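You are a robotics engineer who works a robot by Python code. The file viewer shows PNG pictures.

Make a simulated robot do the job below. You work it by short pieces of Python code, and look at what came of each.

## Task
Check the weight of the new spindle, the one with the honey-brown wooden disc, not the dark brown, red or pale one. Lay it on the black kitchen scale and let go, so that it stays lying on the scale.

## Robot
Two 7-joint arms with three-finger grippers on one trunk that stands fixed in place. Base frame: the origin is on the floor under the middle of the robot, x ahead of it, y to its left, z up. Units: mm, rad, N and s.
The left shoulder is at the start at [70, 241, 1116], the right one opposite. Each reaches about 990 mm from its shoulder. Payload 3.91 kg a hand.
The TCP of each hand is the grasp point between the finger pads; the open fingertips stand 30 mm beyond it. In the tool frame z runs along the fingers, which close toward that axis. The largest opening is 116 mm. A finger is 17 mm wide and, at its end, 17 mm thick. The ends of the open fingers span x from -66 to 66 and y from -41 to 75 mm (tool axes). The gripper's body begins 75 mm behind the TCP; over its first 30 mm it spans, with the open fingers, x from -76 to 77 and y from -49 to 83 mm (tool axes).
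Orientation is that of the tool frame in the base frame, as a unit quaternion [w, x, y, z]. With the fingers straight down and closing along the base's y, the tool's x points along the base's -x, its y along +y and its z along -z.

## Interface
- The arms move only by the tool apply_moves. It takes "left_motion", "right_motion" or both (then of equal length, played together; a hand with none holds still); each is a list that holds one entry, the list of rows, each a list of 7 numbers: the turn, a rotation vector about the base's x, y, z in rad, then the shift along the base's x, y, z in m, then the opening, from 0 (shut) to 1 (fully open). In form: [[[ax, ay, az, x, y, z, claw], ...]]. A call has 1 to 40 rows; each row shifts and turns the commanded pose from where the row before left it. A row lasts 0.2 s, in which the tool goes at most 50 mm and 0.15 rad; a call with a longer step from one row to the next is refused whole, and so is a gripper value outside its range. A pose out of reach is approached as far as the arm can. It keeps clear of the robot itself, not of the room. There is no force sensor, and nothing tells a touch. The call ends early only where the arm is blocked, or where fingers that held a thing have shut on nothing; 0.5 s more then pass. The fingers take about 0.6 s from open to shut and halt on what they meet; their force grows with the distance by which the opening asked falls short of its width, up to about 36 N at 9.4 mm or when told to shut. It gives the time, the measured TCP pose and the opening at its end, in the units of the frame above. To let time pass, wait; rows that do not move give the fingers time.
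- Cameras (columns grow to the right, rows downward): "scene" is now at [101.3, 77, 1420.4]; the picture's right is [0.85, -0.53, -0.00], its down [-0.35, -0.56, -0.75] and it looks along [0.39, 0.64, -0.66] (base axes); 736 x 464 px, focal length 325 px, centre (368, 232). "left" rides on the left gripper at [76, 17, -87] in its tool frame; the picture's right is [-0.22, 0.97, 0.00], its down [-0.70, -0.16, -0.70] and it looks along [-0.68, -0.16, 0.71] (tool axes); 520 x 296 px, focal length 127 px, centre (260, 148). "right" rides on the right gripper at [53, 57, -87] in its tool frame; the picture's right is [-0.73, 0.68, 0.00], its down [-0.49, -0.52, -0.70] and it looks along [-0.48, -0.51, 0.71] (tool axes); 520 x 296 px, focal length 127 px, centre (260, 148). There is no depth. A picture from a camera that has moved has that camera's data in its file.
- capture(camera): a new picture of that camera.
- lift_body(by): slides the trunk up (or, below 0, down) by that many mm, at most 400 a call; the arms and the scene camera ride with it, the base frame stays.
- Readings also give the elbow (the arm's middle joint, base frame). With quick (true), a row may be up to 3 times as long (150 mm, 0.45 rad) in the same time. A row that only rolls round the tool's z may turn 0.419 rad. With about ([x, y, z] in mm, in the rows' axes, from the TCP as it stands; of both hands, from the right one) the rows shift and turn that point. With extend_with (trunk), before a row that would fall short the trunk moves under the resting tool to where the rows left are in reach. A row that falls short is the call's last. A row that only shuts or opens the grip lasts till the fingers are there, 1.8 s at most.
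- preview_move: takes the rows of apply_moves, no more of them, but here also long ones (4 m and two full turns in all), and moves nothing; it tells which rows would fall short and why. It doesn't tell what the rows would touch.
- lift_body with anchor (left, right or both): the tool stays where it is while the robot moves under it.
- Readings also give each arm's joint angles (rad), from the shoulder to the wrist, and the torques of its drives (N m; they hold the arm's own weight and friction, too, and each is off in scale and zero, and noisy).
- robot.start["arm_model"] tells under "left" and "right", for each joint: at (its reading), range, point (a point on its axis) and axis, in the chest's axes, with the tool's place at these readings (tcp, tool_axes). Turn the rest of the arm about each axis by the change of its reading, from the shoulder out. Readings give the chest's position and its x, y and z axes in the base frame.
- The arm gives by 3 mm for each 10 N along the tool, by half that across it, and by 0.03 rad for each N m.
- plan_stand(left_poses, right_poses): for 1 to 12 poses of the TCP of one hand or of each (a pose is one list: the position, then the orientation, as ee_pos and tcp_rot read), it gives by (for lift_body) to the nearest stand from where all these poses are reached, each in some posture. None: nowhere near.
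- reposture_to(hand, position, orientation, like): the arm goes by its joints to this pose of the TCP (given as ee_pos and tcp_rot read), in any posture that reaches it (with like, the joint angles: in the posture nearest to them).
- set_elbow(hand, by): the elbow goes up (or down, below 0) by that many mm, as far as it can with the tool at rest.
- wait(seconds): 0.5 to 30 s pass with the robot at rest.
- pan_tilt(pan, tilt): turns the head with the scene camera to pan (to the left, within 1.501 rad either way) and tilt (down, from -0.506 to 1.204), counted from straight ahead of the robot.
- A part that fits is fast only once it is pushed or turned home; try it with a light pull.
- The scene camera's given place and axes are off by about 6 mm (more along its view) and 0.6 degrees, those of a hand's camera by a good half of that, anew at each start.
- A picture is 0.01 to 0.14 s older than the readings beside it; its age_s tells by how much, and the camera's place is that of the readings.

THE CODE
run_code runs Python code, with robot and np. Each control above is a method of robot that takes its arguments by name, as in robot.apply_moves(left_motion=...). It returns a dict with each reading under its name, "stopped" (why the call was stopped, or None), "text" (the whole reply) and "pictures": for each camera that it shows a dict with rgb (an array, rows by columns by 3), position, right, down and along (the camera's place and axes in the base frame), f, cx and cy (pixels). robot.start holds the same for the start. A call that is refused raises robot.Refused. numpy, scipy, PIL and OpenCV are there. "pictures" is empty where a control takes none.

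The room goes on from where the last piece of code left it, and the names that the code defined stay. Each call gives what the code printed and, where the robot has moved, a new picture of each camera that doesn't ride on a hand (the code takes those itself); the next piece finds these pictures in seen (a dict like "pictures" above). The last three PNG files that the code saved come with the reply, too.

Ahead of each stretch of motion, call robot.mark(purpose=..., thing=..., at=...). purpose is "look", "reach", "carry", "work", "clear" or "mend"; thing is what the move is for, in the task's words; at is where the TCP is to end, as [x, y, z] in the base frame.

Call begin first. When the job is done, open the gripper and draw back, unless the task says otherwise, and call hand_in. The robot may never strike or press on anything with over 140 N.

Request:
begin()

```text
The code runs in /workdir/runs/start0.
time: 0.0
left_ee_pos: [403.0, 570.1, 1077.3]
left_tcp_rot: [0.0, 0.0, 1.0, 0.0]
left_width: 115.8
left_joint angles: [2.915, 0.08, -0.834, 1.876, 0.476, -1.241, -0.553]
left_joint torques: [12.19, -11.05, -0.33, -11.27, -0.05, -0.01, -0.14]
left_elbow: [172.6, 294.2, 1470.4]
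right_ee_pos: [433.7, 30.2, 1018.3]
right_tcp_rot: [-0.002, 0.0, 1.0, 0.0]
right_width: 116.0
right_joint angles: [2.169, 0.386, 1.328, 1.991, 1.595, 1.63, -2.149]
right_joint torques: [14.47, 0.41, 13.37, -5.95, 0.07, -0.06, 0.13]
right_elbow: [367.9, -351.7, 1309.2]
trunk travel left (down, up): [-653.0, 187.0]
chest position: [2.8, 1.8, 1116.0]
chest axes: [[1.0, 0.0004, -0.0032], [-0.0004, 1.0, -0.0012], [0.0032, 0.0012, 1.0]]
head pan, tilt: [1.016, 0.719]
at 0 s; pictures: scene
```

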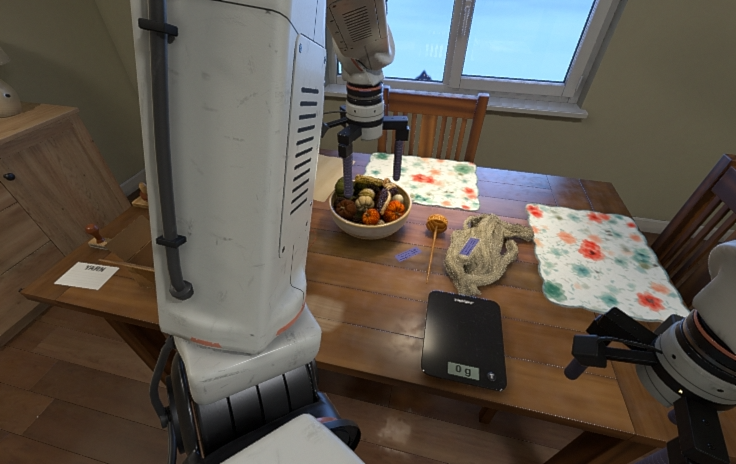

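```python
from PIL import Image
import json
print(robot.start.keys())
print(robot.start['text'])
print(robot.start['arm_model'])
def sv(p,name,s=2,crop=None):
    im=Image.fromarray(np.asarray(p['rgb']).astype(np.uint8))
    if crop: im=im.crop(crop)
    im=im.resize((int(im.width*s),int(im.height*s)),Image.LANCZOS); im.save(name)
P={}
for c in ['scene','left','right']:
    r=robot.capture(camera=c); P[c]=r['pictures'][c]; sv(P[c],c+'.png',2 if c=='scene' else 2.5)
    print({k:v for k,v in P[c].items() if k!='rgb'})
```

```text
dict_keys(['stopped', 'text', 'time', 'left_ee_pos', 'left_tcp_rot', 'left_width', 'left_joint angles', 'left_joint torques', 'left_elbow', 'right_ee_pos', 'right_tcp_rot', 'right_width', 'right_joint angles', 'right_joint torques', 'right_elbow', 'trunk travel left (down, up)', 'chest position', 'chest axes', 'head pan, tilt', 'pictures', 'arm_model'])
time: 0.0
left_ee_pos: [403.0, 570.1, 1077.3]
left_tcp_rot: [0.0, 0.0, 1.0, 0.0]
left_width: 115.8
left_joint angles: [2.915, 0.08, -0.834, 1.876, 0.476, -1.241, -0.553]
left_joint torques: [12.19, -11.05, -0.33, -11.27, -0.05, -0.01, -0.14]
left_elbow: [172.6, 294.2, 1470.4]
right_ee_pos: [433.7, 30.2, 1018.3]
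right_tcp_rot: [-0.002, 0.0, 1.0, 0.0]
right_width: 116.0
right_joint angles: [2.169, 0.386, 1.328, 1.991, 1.595, 1.63, -2.149]
right_joint torques: [14.47, 0.41, 13.37, -5.95, 0.07, -0.06, 0.13]
right_elbow: [367.9, -351.7, 1309.2]
trunk travel left (down, up): [-653.0, 187.0]
chest position: [2.8, 1.8, 1116.0]
chest axes: [[1.0, 0.0004, -0.0032], [-0.0004, 1.0, -0.0012], [0.0032, 0.0012, 1.0]]
head pan, tilt: [1.016, 0.719]
{'left': {'at': [2.91453, 0.07976, -0.83374, 1.8764, 0.47682, -1.2411, -0.55275], 'range': [[-1.15192, 2.96706], [-0.40143, 2.56563], [-2.56563, 2.56563], [0.03491, 2.51327], [-2.86234, 2.86234], [-2.86234, 2.86234], [-3.00197, 3.00197]], 'point': [[66.4, 163.7, 0.8], [66.4, 239.6, 0.9], [91.0, 248.4, 108.8], [169.2, 292.7, 354.0], [250.4, 387.3, 321.1], [395.2, 567.7, 191.5], [395.5, 567.8, 136.6]], 'axis': [[0.0, -1.0, -0.0012], [-0.9751, -0.0003, 0.222], [-0.2213, -0.0785, -0.972], [-0.7338, 0.6699, 0.1129], [-0.546, -0.6805, 0.4887], [0.4522, -0.7377, 0.5014], [-0.0056, -0.0017, 1.0]], 'slides': [False, False, False, False, False, False, False], 'tcp': [396.4, 568.1, -33.4], 'tool_axes': [[-1.0, -0.0004, -0.0056], [-0.0004, 1.0, 0.0017], [0.0056, 0.0017, -1.0]]}, 'right': {'at': [2.16997, 0.38659, 1.32872, 1.99072, 1.59453, 1.62961, -2.1478], 'range': [[-1.15192, 2.96706], [-0.40143, 2.56563], [-2.56563, 2.56563], [0.03491, 2.51327], [-2.86234, 2.86234], [-2.86234, 2.86234], [-3.00197, 3.00197]], 'point': [[66.4, -166.4, 0.4], [66.4, -242.3, 0.3], [151.1, -284.3, 58.5], [363.1, -352.8, 194.8], [402.5, -230.5, 185.1], [425.9, 28.0, 131.0], [426.2, 28.1, 76.0]], 'axis': [[0.0, -1.0, -0.0012], [0.5667, 0.001, -0.8239], [0.7631, -0.3776, 0.5244], [-0.4758, 0.2209, 0.8514], [0.0881, 0.975, -0.2038], [-0.7233, 0.4733, -0.5028], [0.0049, 0.0019, -1.0]],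 'slides': [False, False, False, False, False, False, False], 'tcp': [427.0, 28.4, -94.0], 'tool_axes': [[-1.0, 0.0, -0.0049], [0.0, 1.0, 0.0019], [0.0049, 0.0019, -1.0]]}}
{'position': array([ 101.3,   77. , 1420.4]), 'right': array([ 0.8504, -0.5262, -0.0021]), 'down': array([-0.349 , -0.561 , -0.7506]), 'along': array([ 0.3938,  0.639 , -0.6607]), 'f': 325.2, 'cx': 368.0, 'cy': 232.0, 'age_s': 0.043}
{'position': array([ 329.2,  587.1, 1165.1]), 'right': array([ 0.2227,  0.9749, -0.0024]), 'down': array([ 0.697 , -0.1576,  0.6995]), 'along': array([ 0.6816, -0.1575, -0.7146]), 'f': 126.7, 'cx': 260.0, 'cy': 148.0, 'age_s': 0.037}
{'position': array([ 381.7,   88.7, 1104.6]), 'right': array([ 0.7309,  0.6825, -0.0023]), 'down': array([ 0.4894, -0.5217,  0.6987]), 'along': array([ 0.4756, -0.5119, -0.7154]), 'f': 126.7, 'cx': 260.0, 'cy': 148.0, 'age_s': 0.023}
at 0 s; pictures: scene.png, left.png, right.png
```

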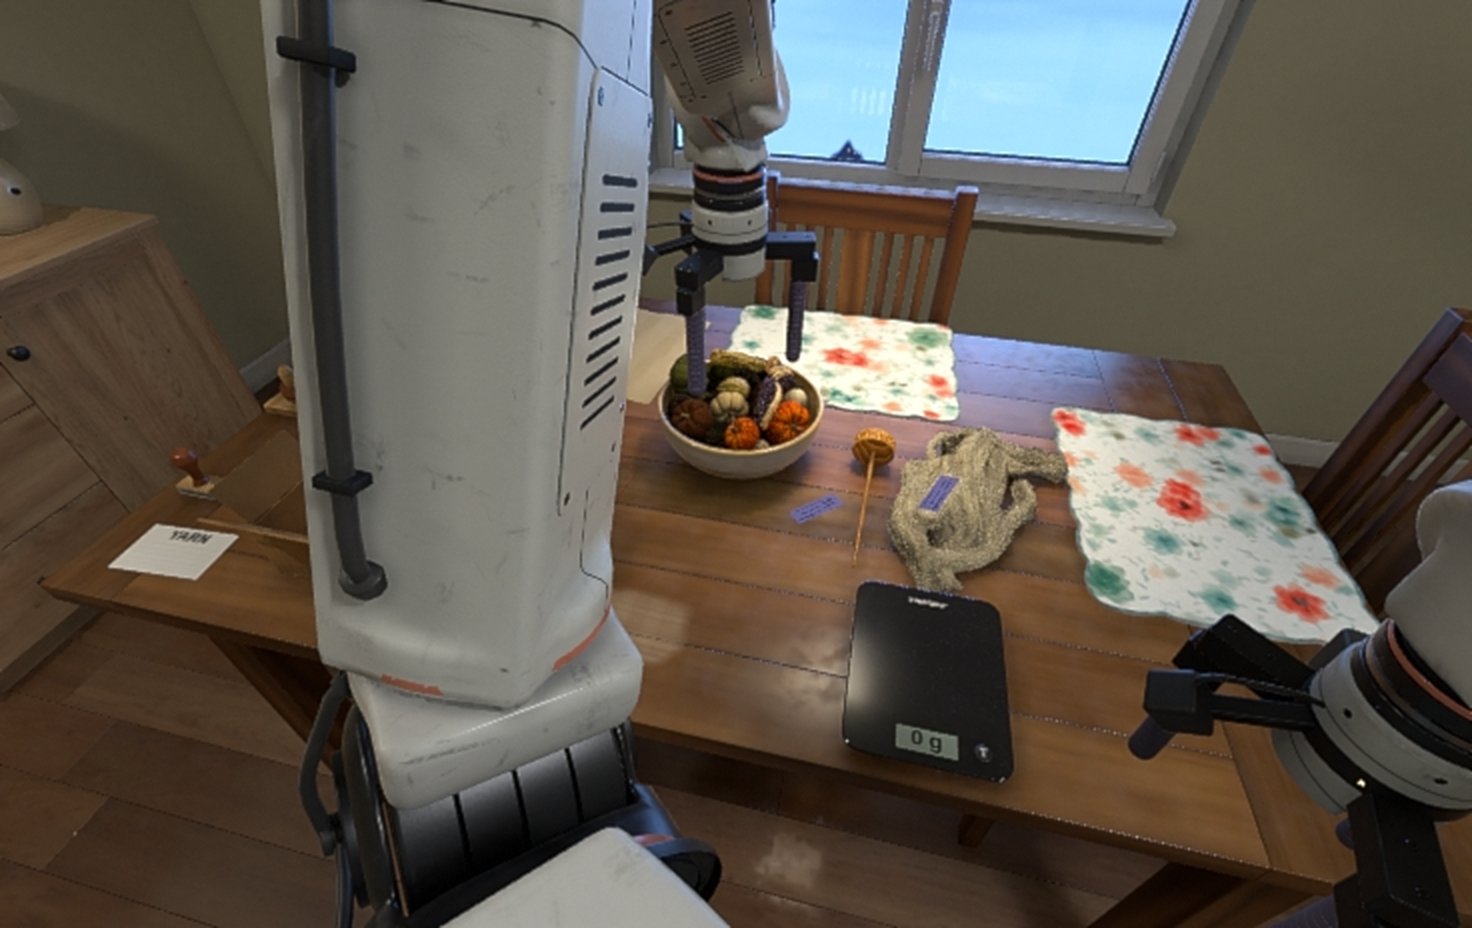

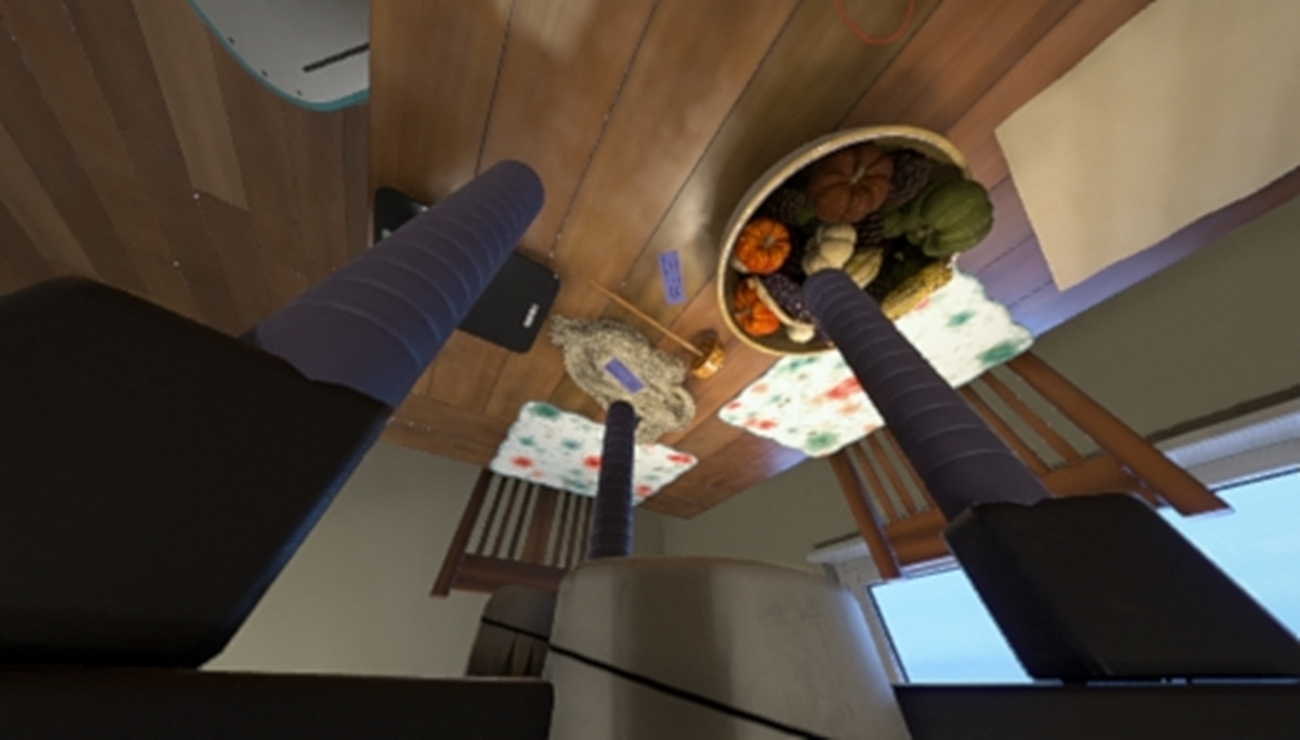

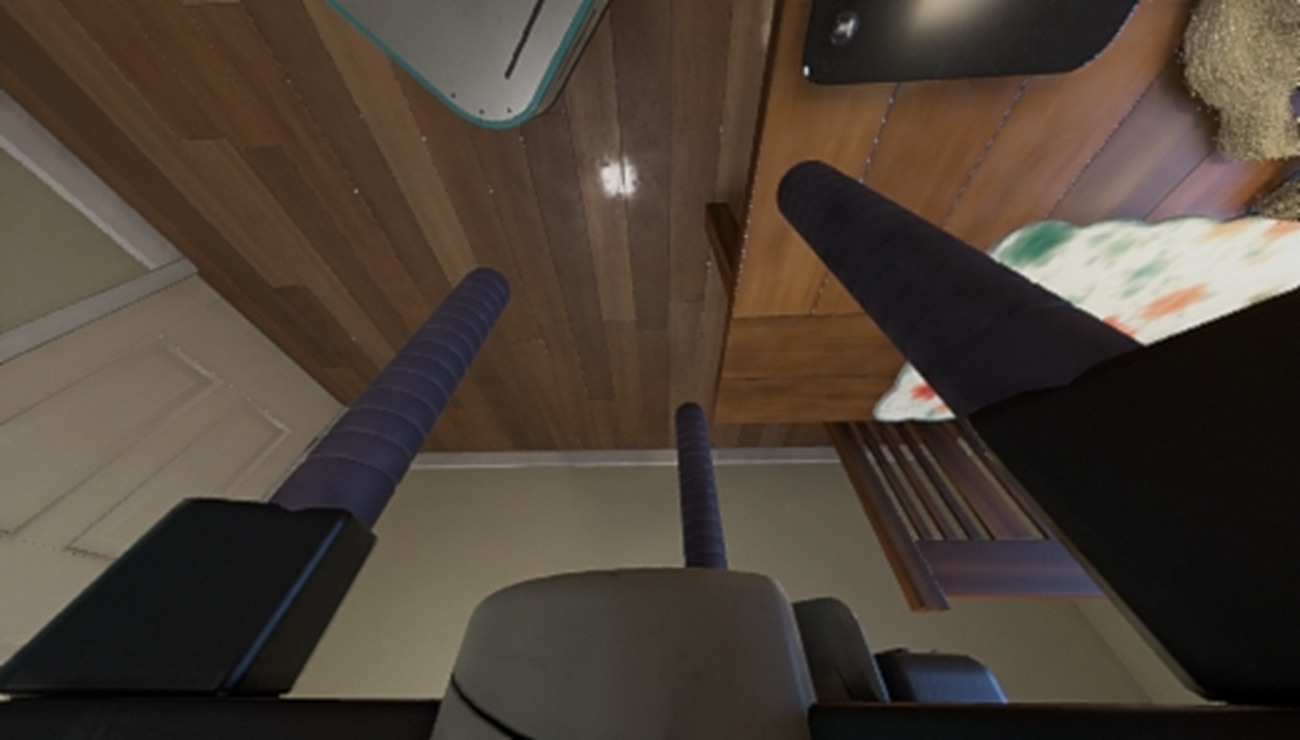

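```python
sv(P['scene'],'a.png',7,(380,195,540,310))
sv(P['scene'],'b.png',7,(40,160,200,310))
sv(P['left'],'c.png',9,(200,85,320,185))
```

```text
at 0 s; pictures: a.png, b.png, c.png
```

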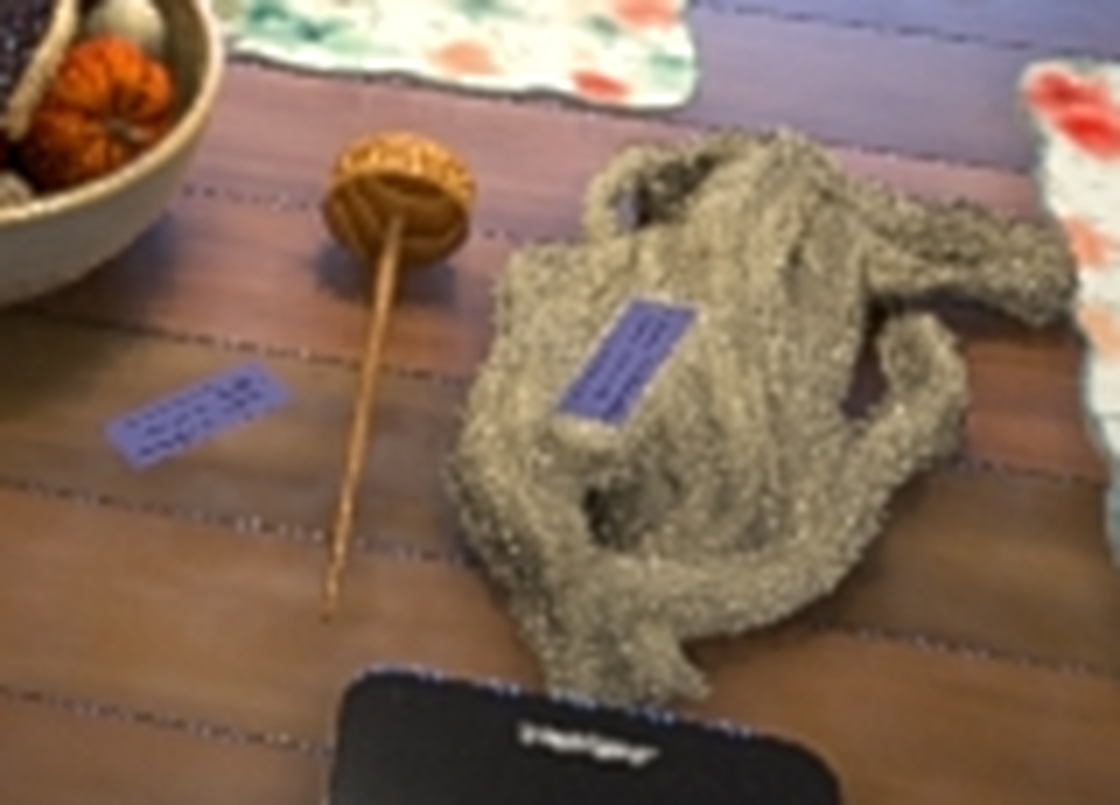

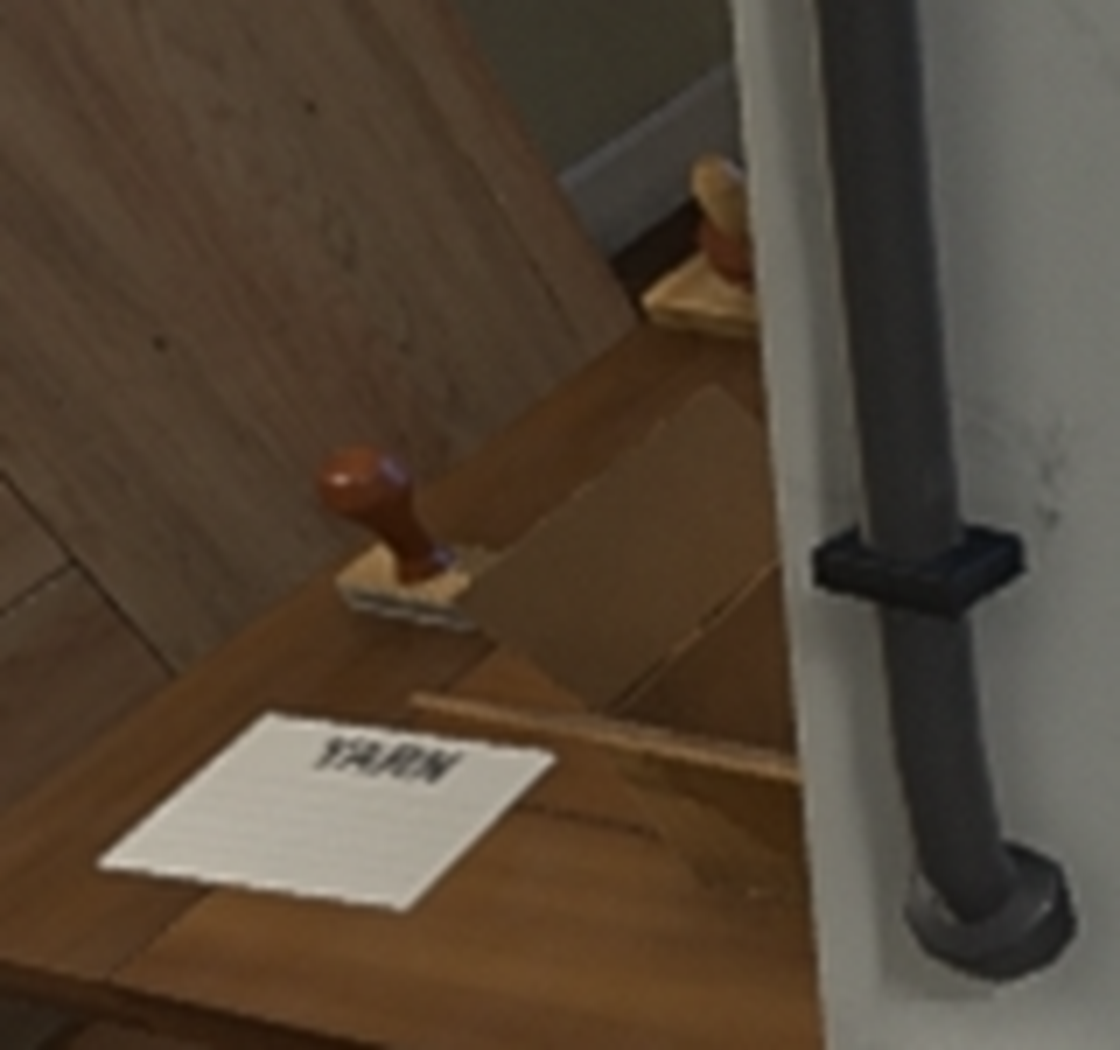

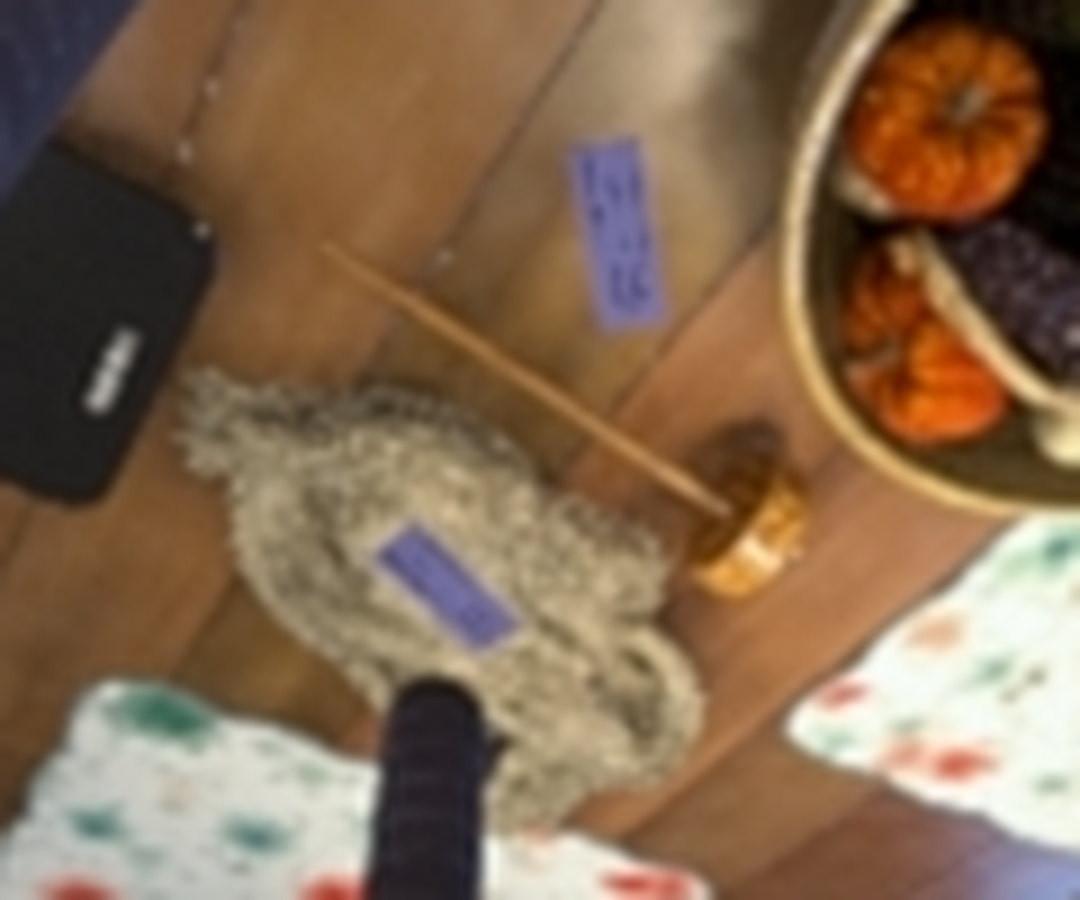

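```python
def ray(p,u,v):
    d=np.array(p['along'])+np.array(p['right'])*(u-p['cx'])/p['f']+np.array(p['down'])*(v-p['cy'])/p['f']
    return np.array(p['position'],float),d/np.linalg.norm(d)
def tri(*rs):
    A=np.zeros((3,3));b=np.zeros(3)
    for o,d in rs:
        M=np.eye(3)-np.outer(d,d);A+=M;b+=M@o
    x=np.linalg.solve(A,b)
    return x.round(1),[round(np.linalg.norm(np.cross(x-o,d)),1) for o,d in rs]
def onz(p,u,v,z):
    o,d=ray(p,u,v);return (o+d*(z-o[2])/d[2]).round(1)
def proj(p,X):
    d=np.array(X,float)-p['position'];z=d@p['along']
    return np.array([p['cx']+p['f']*(d@p['right'])/z,p['cy']+p['f']*(d@p['down'])/z])
S=P['scene'];L=P['left'];Rr=P['right']
a=lambda x,y:ray(S,380+x/7,195+y/7)
c=lambda x,y:ray(L,200+x/9,85+y/9)
print('tip',tri(a(326,620),c(324,246)))
print('joint',tri(a(396,220),c(728,513)))
print('label',tri(a(105,433),c(568,150)),tri(a(135,470),c(568,150)),tri(a(105,433),c(637,138)),tri(a(292,398),c(605,335)),tri(a(256,362),c(667,322)))
print('logo',tri(a(588,745),c(112,372)))
print('yarn label',tri(a(628,362),c(450,587)))
sv(S,'a.png',7,(405,280,525,400))
sv(Rr,'b.png',6,(300,0,520,110))
sv(L,'c.png',9,(140,60,240,160))
```

```text
tip (array([517.7, 458.5, 767.7]), [np.float64(4.4), np.float64(4.4)])
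joint (array([658.4, 592.2, 801.3]), [np.float64(3.0), np.float64(3.0)])
label (array([488.7, 559.2, 794.5]), [np.float64(5.2), np.float64(5.2)]) (array([502. , 556.8, 767.6]), [np.float64(4.0), np.float64(4.0)]) (array([504.7, 581.5, 765. ]), [np.float64(3.5), np.float64(3.5)]) (array([579.2, 555.4, 769.2]), [np.float64(4.4), np.float64(4.4)]) (array([580.2, 580.6, 767.9]), [np.float64(3.9), np.float64(3.9)])
logo (array([546.8, 359.9, 782.3]), [np.float64(2.1), np.float64(2.1)])
yarn label (array([664.6, 469. , 814.6]), [np.float64(1.6), np.float64(1.6)])
at 0 s; pictures: a.png, b.png, c.png
```

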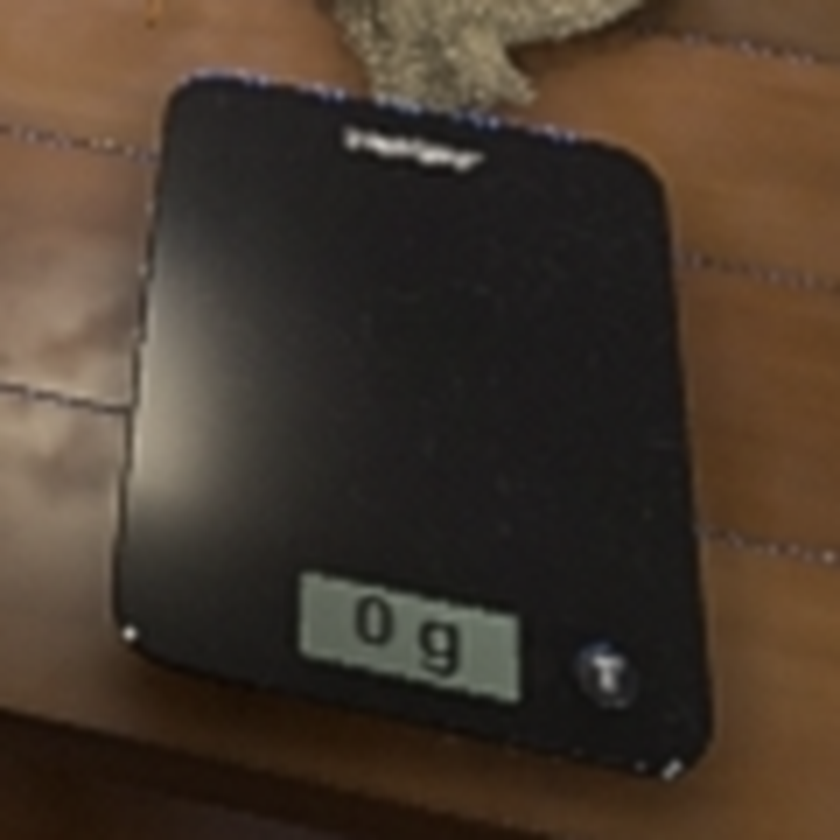

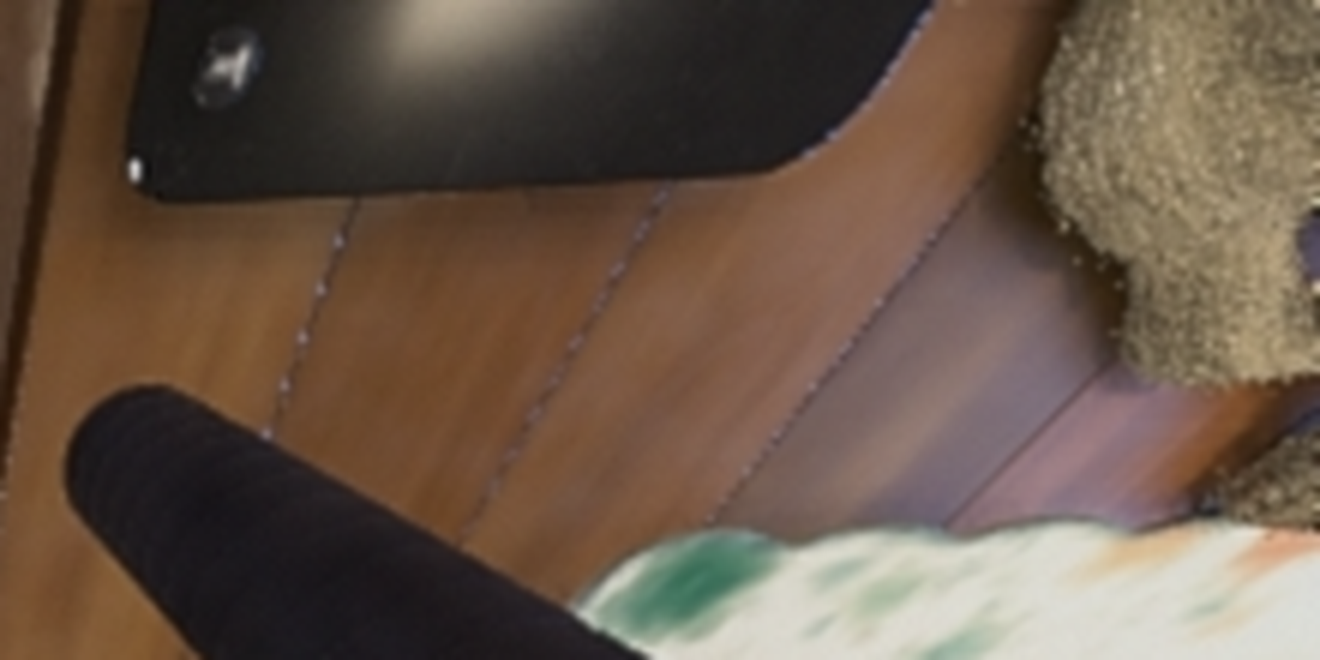

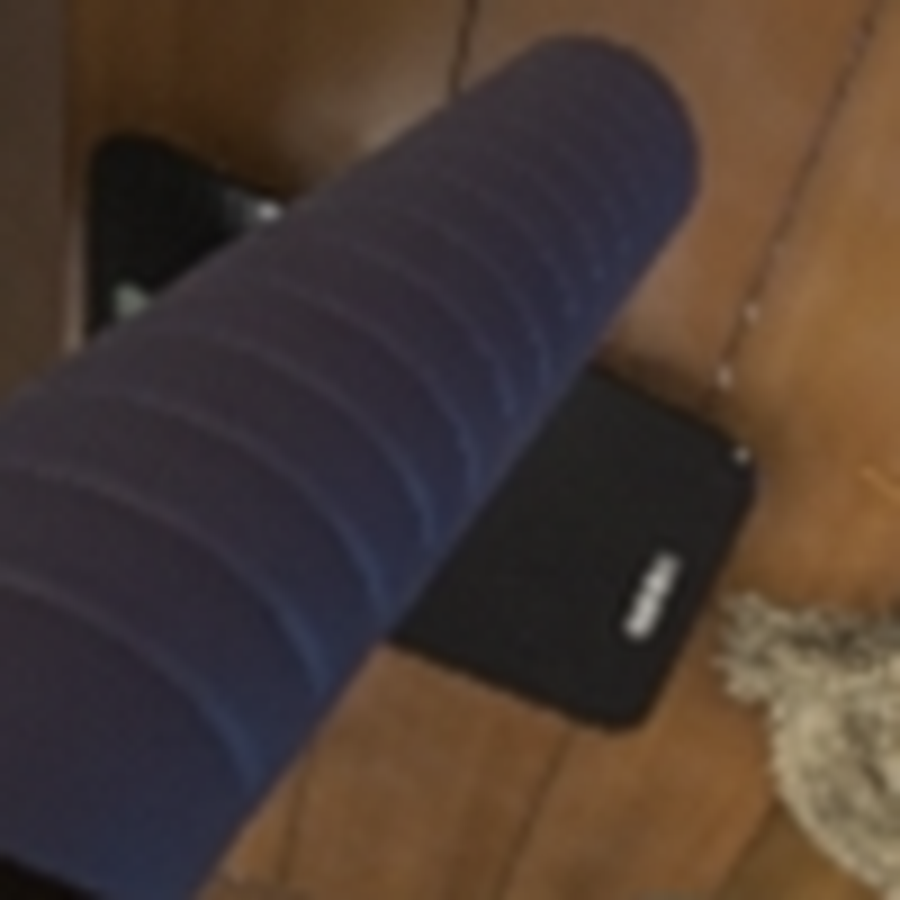

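```python
a2=lambda x,y:ray(S,405+x/7,280+y/7)
b2=lambda x,y:ray(Rr,300+x/6,y/6)
c2=lambda x,y:ray(L,140+x/9,60+y/9)
print('tare',tri(a2(606,674),b2(228,67)))
print('logo',tri(a2(412,150),c2(652,597)))
for n,(x,y) in dict(FL=(168,62),FR=(668,150),NR=(718,795),NL=(108,655),disp=(410,636),tare=(606,674)).items():
    print(n,onz(S,405+x/7,280+y/7,783))
import cv2
def top(p,z,x0,x1,y0,y1,s=2):
    xs=np.arange(x0,x1,1/s);ys=np.arange(y1,y0,-1/s)
    X,Y=np.meshgrid(xs,ys);D=np.stack([X,Y,np.full_like(X,z)],-1)-p['position']
    zz=D@p['along'];u=p['cx']+p['f']*(D@p['right'])/zz-.5;v=p['cy']+p['f']*(D@p['down'])/zz-.5
    u[zz<1]=-100
    im=cv2.remap(np.asarray(p['rgb']).astype(np.uint8),u.astype(np.float32),v.astype(np.float32),cv2.INTER_CUBIC)
    for x in range(int(np.ceil(x0/50)*50),x1,50):
        for y in range(int(np.ceil(y0/50)*50),y1,50):
            cv2.circle(im,(int((x-x0)*s),int((y1-y)*s)),2,(0,255,255),-1)
            if x%100==0 and y%100==0: cv2.putText(im,f'{x},{y}',(int((x-x0)*s)+3,int((y1-y)*s)-3),0,.4,(0,255,255),1)
    return im
Image.fromarray(top(S,783,300,800,120,720,1.8)).save('a.png')
Image.fromarray(top(L,783,300,800,120,720,1.8)).save('b.png')
Image.fromarray(top(Rr,783,300,800,120,720,1.8)).save('c.png')
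```

```text
tare (array([477.3, 202.9, 753.4]), [np.float64(1.7), np.float64(1.7)])
logo (array([546.5, 360.1, 782.5]), [np.float64(2.2), np.float64(2.2)])
FL [497.3 432.7 783. ]
FR [617.5 313.5 783. ]
NR [462.  159.8 783. ]
NL [345.8 277.  783. ]
disp [422.5 235.9 783. ]
tare [461.6 198.9 783. ]
at 0 s; pictures: a.png, b.png, c.png
```

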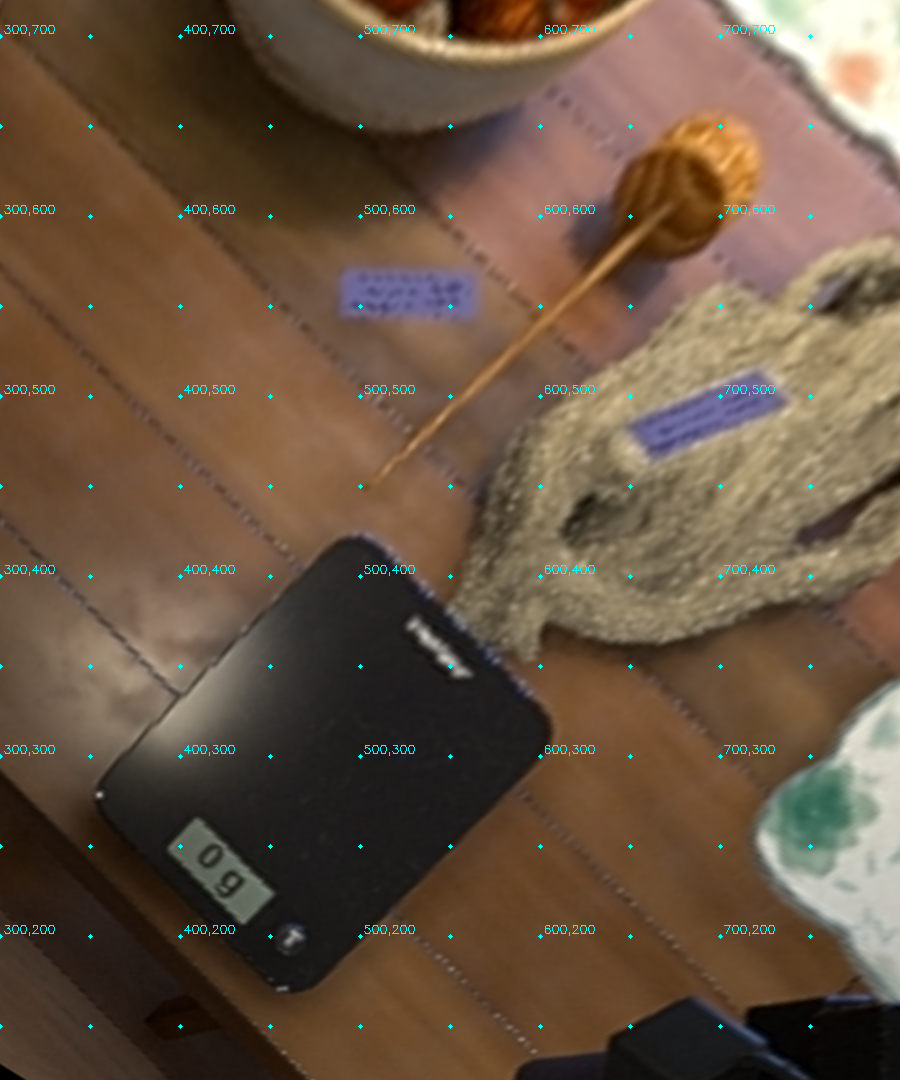

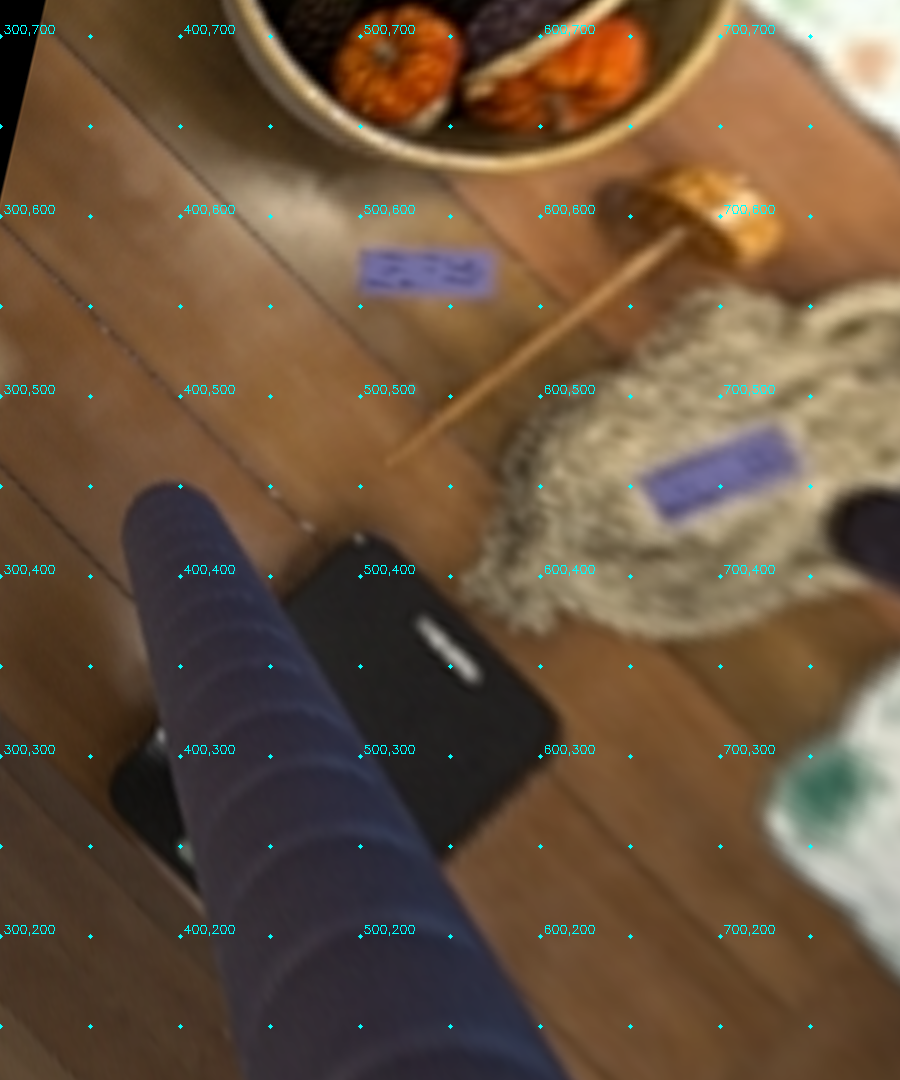

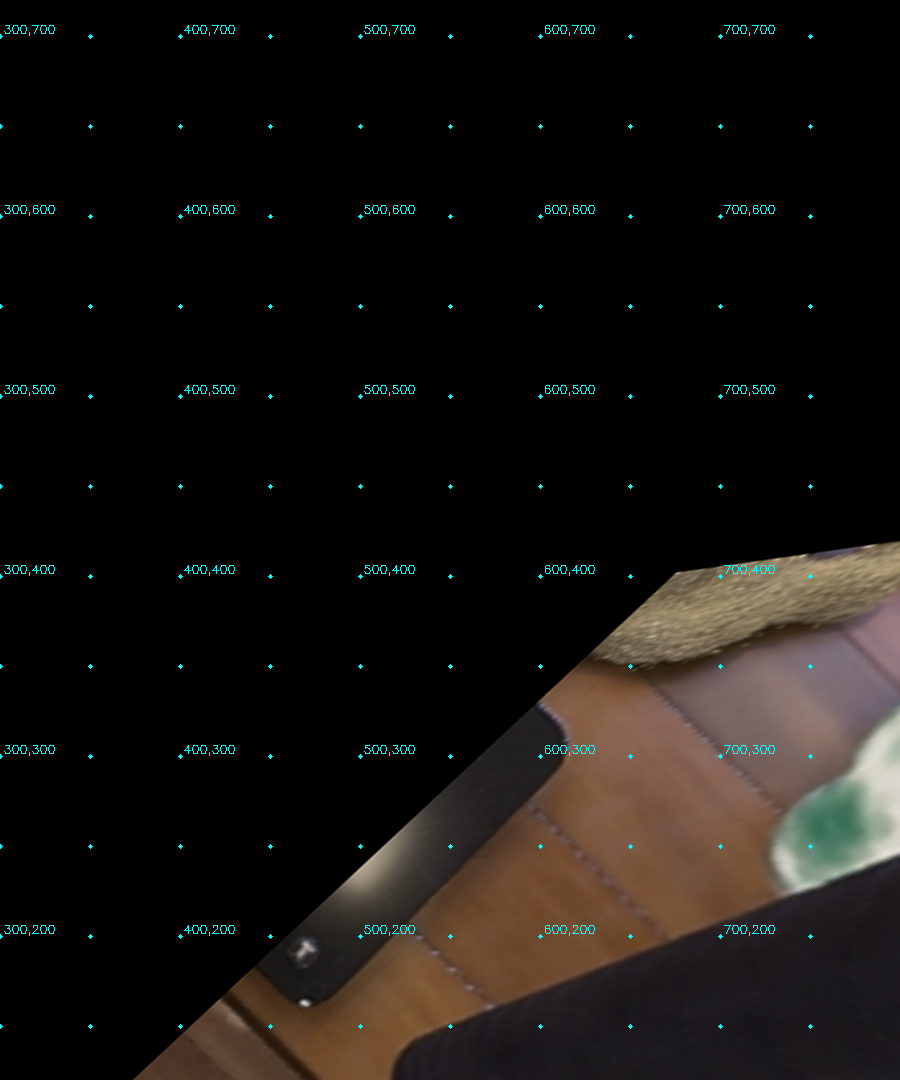

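```python
from scipy.spatial.transform import Rotation as Ro
def Q(q): return Ro.from_quat([q[1],q[2],q[3],q[0]])
R0=Q([0,0,1,0])
def yawR(deg): return Ro.from_euler('z',deg,degrees=True)*R0
def seg(p0,Ra,p1,Rb,g0,g1,n=None,vmax=42,wmax=.13):
    p0=np.array(p0,float);p1=np.array(p1,float);rv=(Rb*Ra.inv()).as_rotvec()
    if n is None: n=int(max(2,np.ceil(1.5*max(np.linalg.norm(p1-p0)/vmax,np.linalg.norm(rv)/wmax))))
    t=np.linspace(0,1,n+1);s=3*t**2-2*t**3
    return [[*map(float,rv*(s[i+1]-s[i])),*map(float,(p1-p0)*(s[i+1]-s[i])/1000),float(g0+(g1-g0)*t[i+1])] for i in range(n)]
st=robot.start
p0=np.array(st['left_ee_pos']);Rg=yawR(43.5)
pre=np.array([630,560,885.]);g=60/116
rows=seg(p0,Q(st['left_tcp_rot']),pre,Rg,1,g)
more=seg(pre,Rg,[635,565,803],Rg,g,g)+seg([635,565,803],Rg,[625,550,900],Rg,g,g)+seg([625,550,900],Rg,[505,310,880],Rg,g,g)+seg([505,310,880],Rg,[505,310,820],Rg,g,g)
print(len(rows),len(more))
print(robot.preview_move(left_motion=[rows+more])['text'])
```

```text
11 20
every row is in reach
at 0 s; pictures: scene
```

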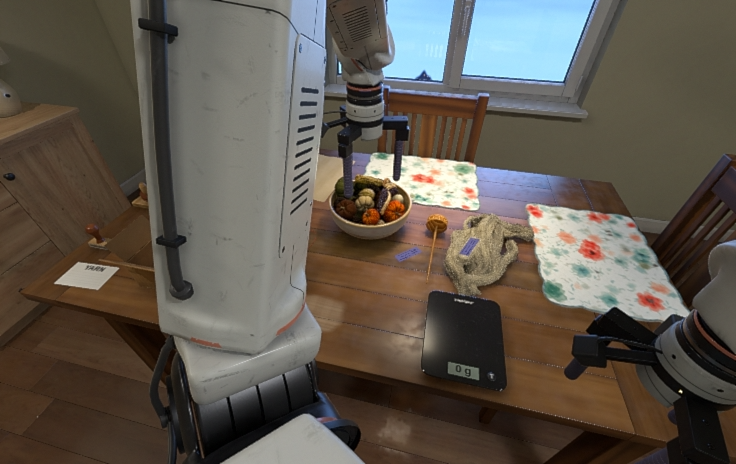

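```python
robot.mark(purpose='reach',thing='the new spindle with the honey-brown disc',at=pre.tolist())
st=robot.apply_moves(left_motion=[rows]);print(st['text'])
L2=robot.capture(camera='left')['pictures']['left'];sv(L2,'a.png',2.5)
S2=robot.capture(camera='scene')['pictures']['scene'];sv(S2,'b.png',2)
print({k:v for k,v in L2.items() if k!='rgb'})
```

```text
time: 3.5
left_ee_pos: [629.6, 558.9, 888.1]
left_tcp_rot: [0.001, -0.371, 0.928, 0.0]
left_width: 59.8
left_joint angles: [2.182, 0.145, -0.665, 1.33, 0.876, -1.168, 0.236]
left_joint torques: [25.57, -7.06, -4.05, -9.33, -0.05, -0.1, -0.17]
left_elbow: [383.9, 313.0, 1301.1]
right_ee_pos: [433.7, 29.9, 1018.7]
right_tcp_rot: [-0.002, 0.0, 1.0, -0.001]
right_width: 116.0
right_joint angles: [2.171, 0.387, 1.33, 1.991, 1.595, 1.632, -2.149]
right_joint torques: [14.12, -0.18, 13.87, -5.84, -0.11, -0.07, 0.16]
right_elbow: [368.2, -353.9, 1310.0]
left joints allow a turn about the tool's z of: [4.189, -2.793]
trunk travel left (down, up): [-653.0, 187.0]
chest position: [4.5, 0.7, 1115.9]
chest axes: [[1.0, 0.0, -0.0042], [0.0, 1.0, -0.0012], [0.0042, 0.0012, 1.0]]
head pan, tilt: [1.016, 0.719]
{'position': array([561.7, 519.6, 973.2]), 'right': array([-5.093e-01,  8.606e-01, -4.000e-04]), 'down': array([0.6132, 0.3633, 0.7014]), 'along': array([ 0.6038,  0.357 , -0.7128]), 'f': 126.7, 'cx': 260.0, 'cy': 148.0, 'age_s': 0.038}
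at 4 s; pictures: scene, a.png, b.png
```

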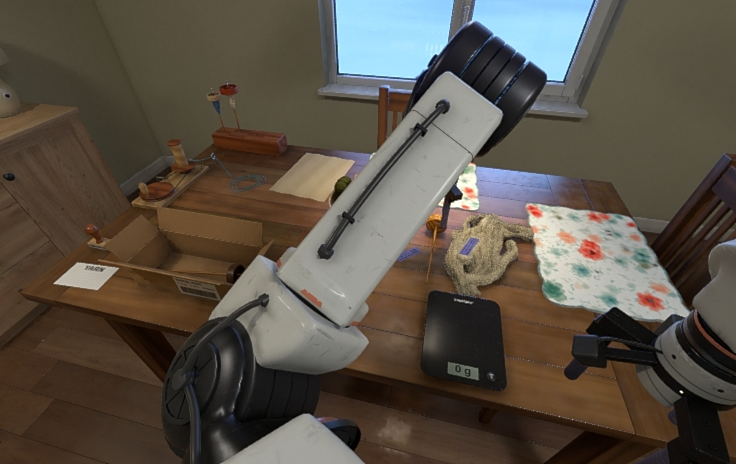

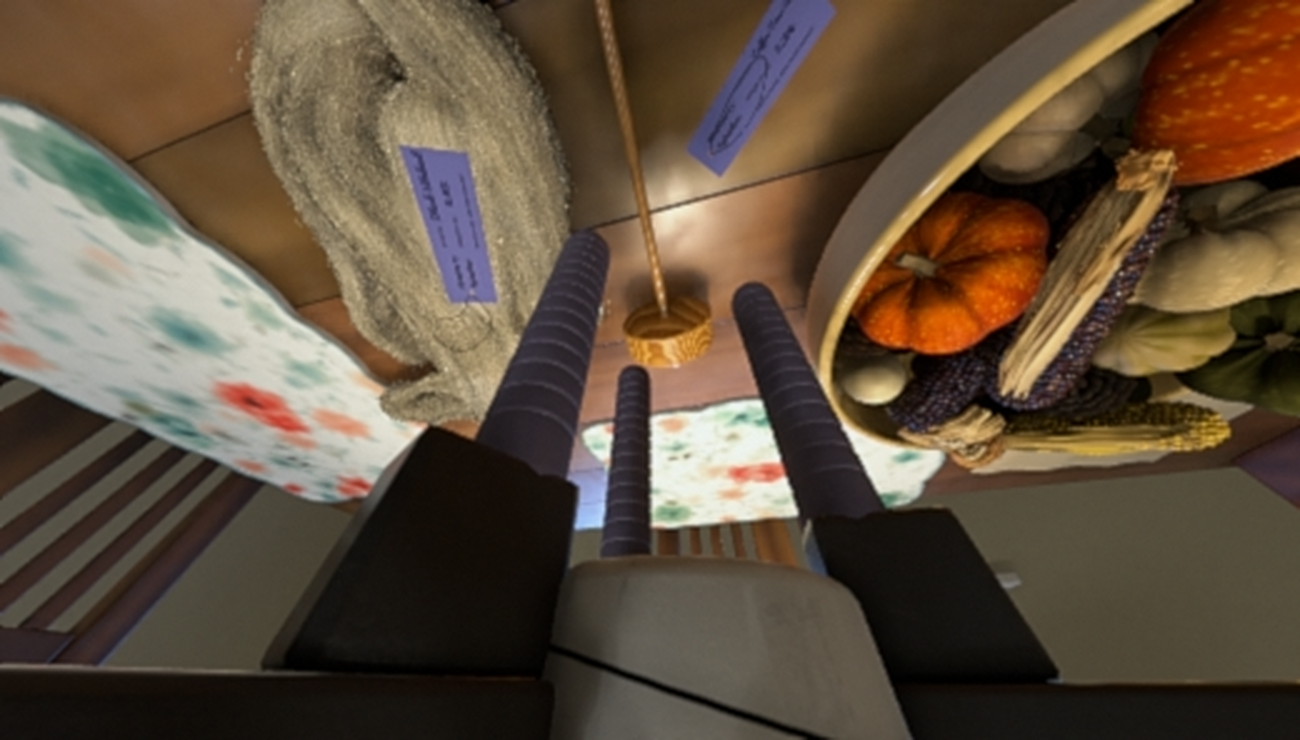

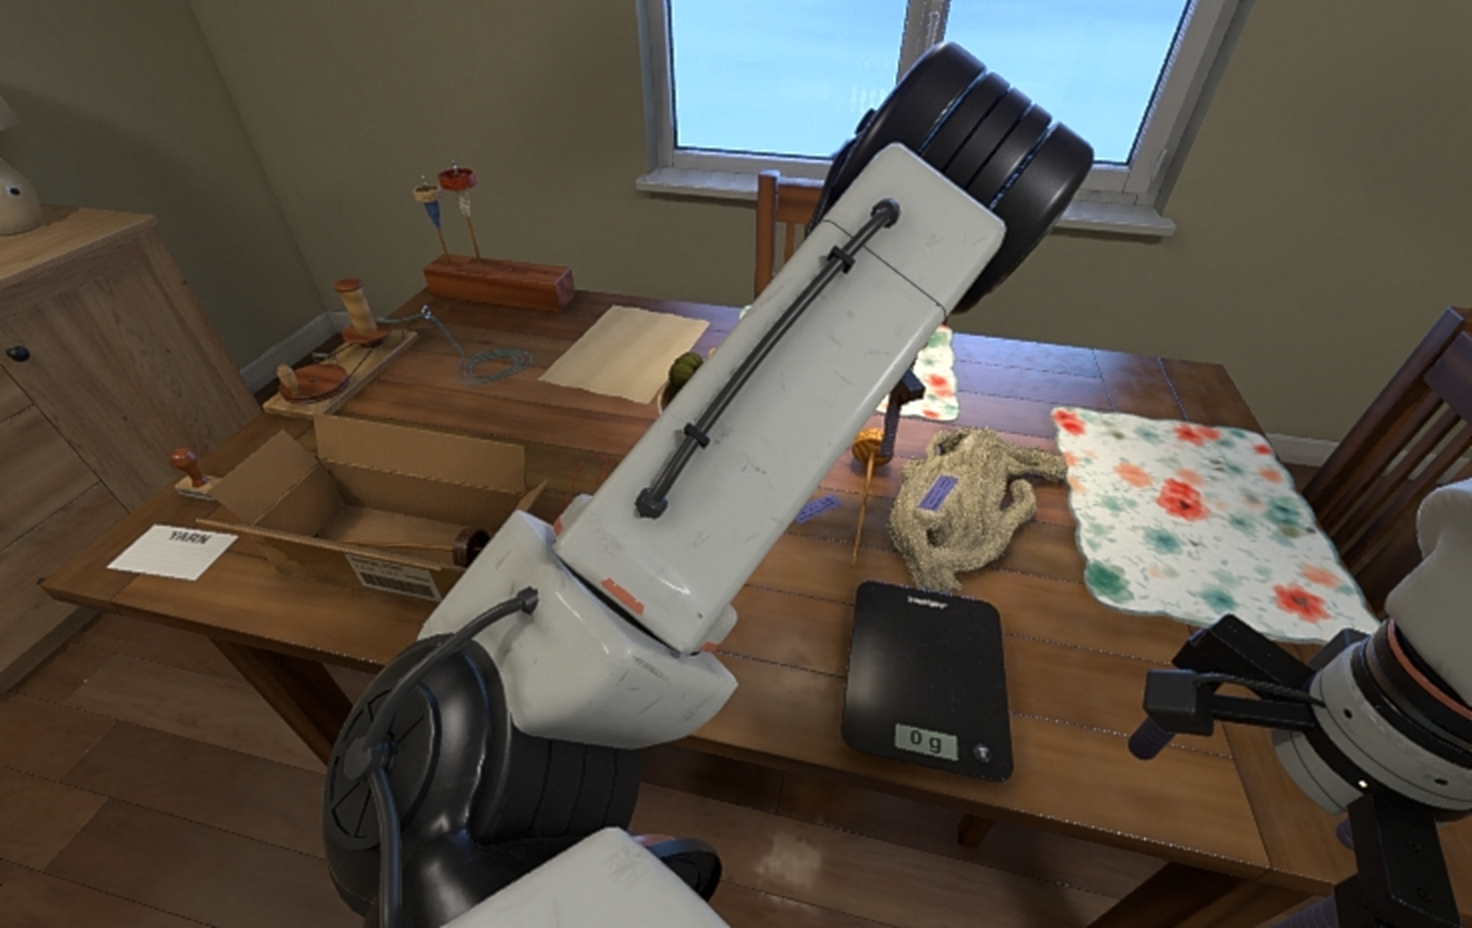

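```python
sv(L2,'a.png',7,(200,0,350,160))
sv(L,'b.png',16,(230,92,300,158))
sv(S,'c.png',14,(388,205,458,290))
```

```text
at 4 s; pictures: a.png, b.png, c.png
```

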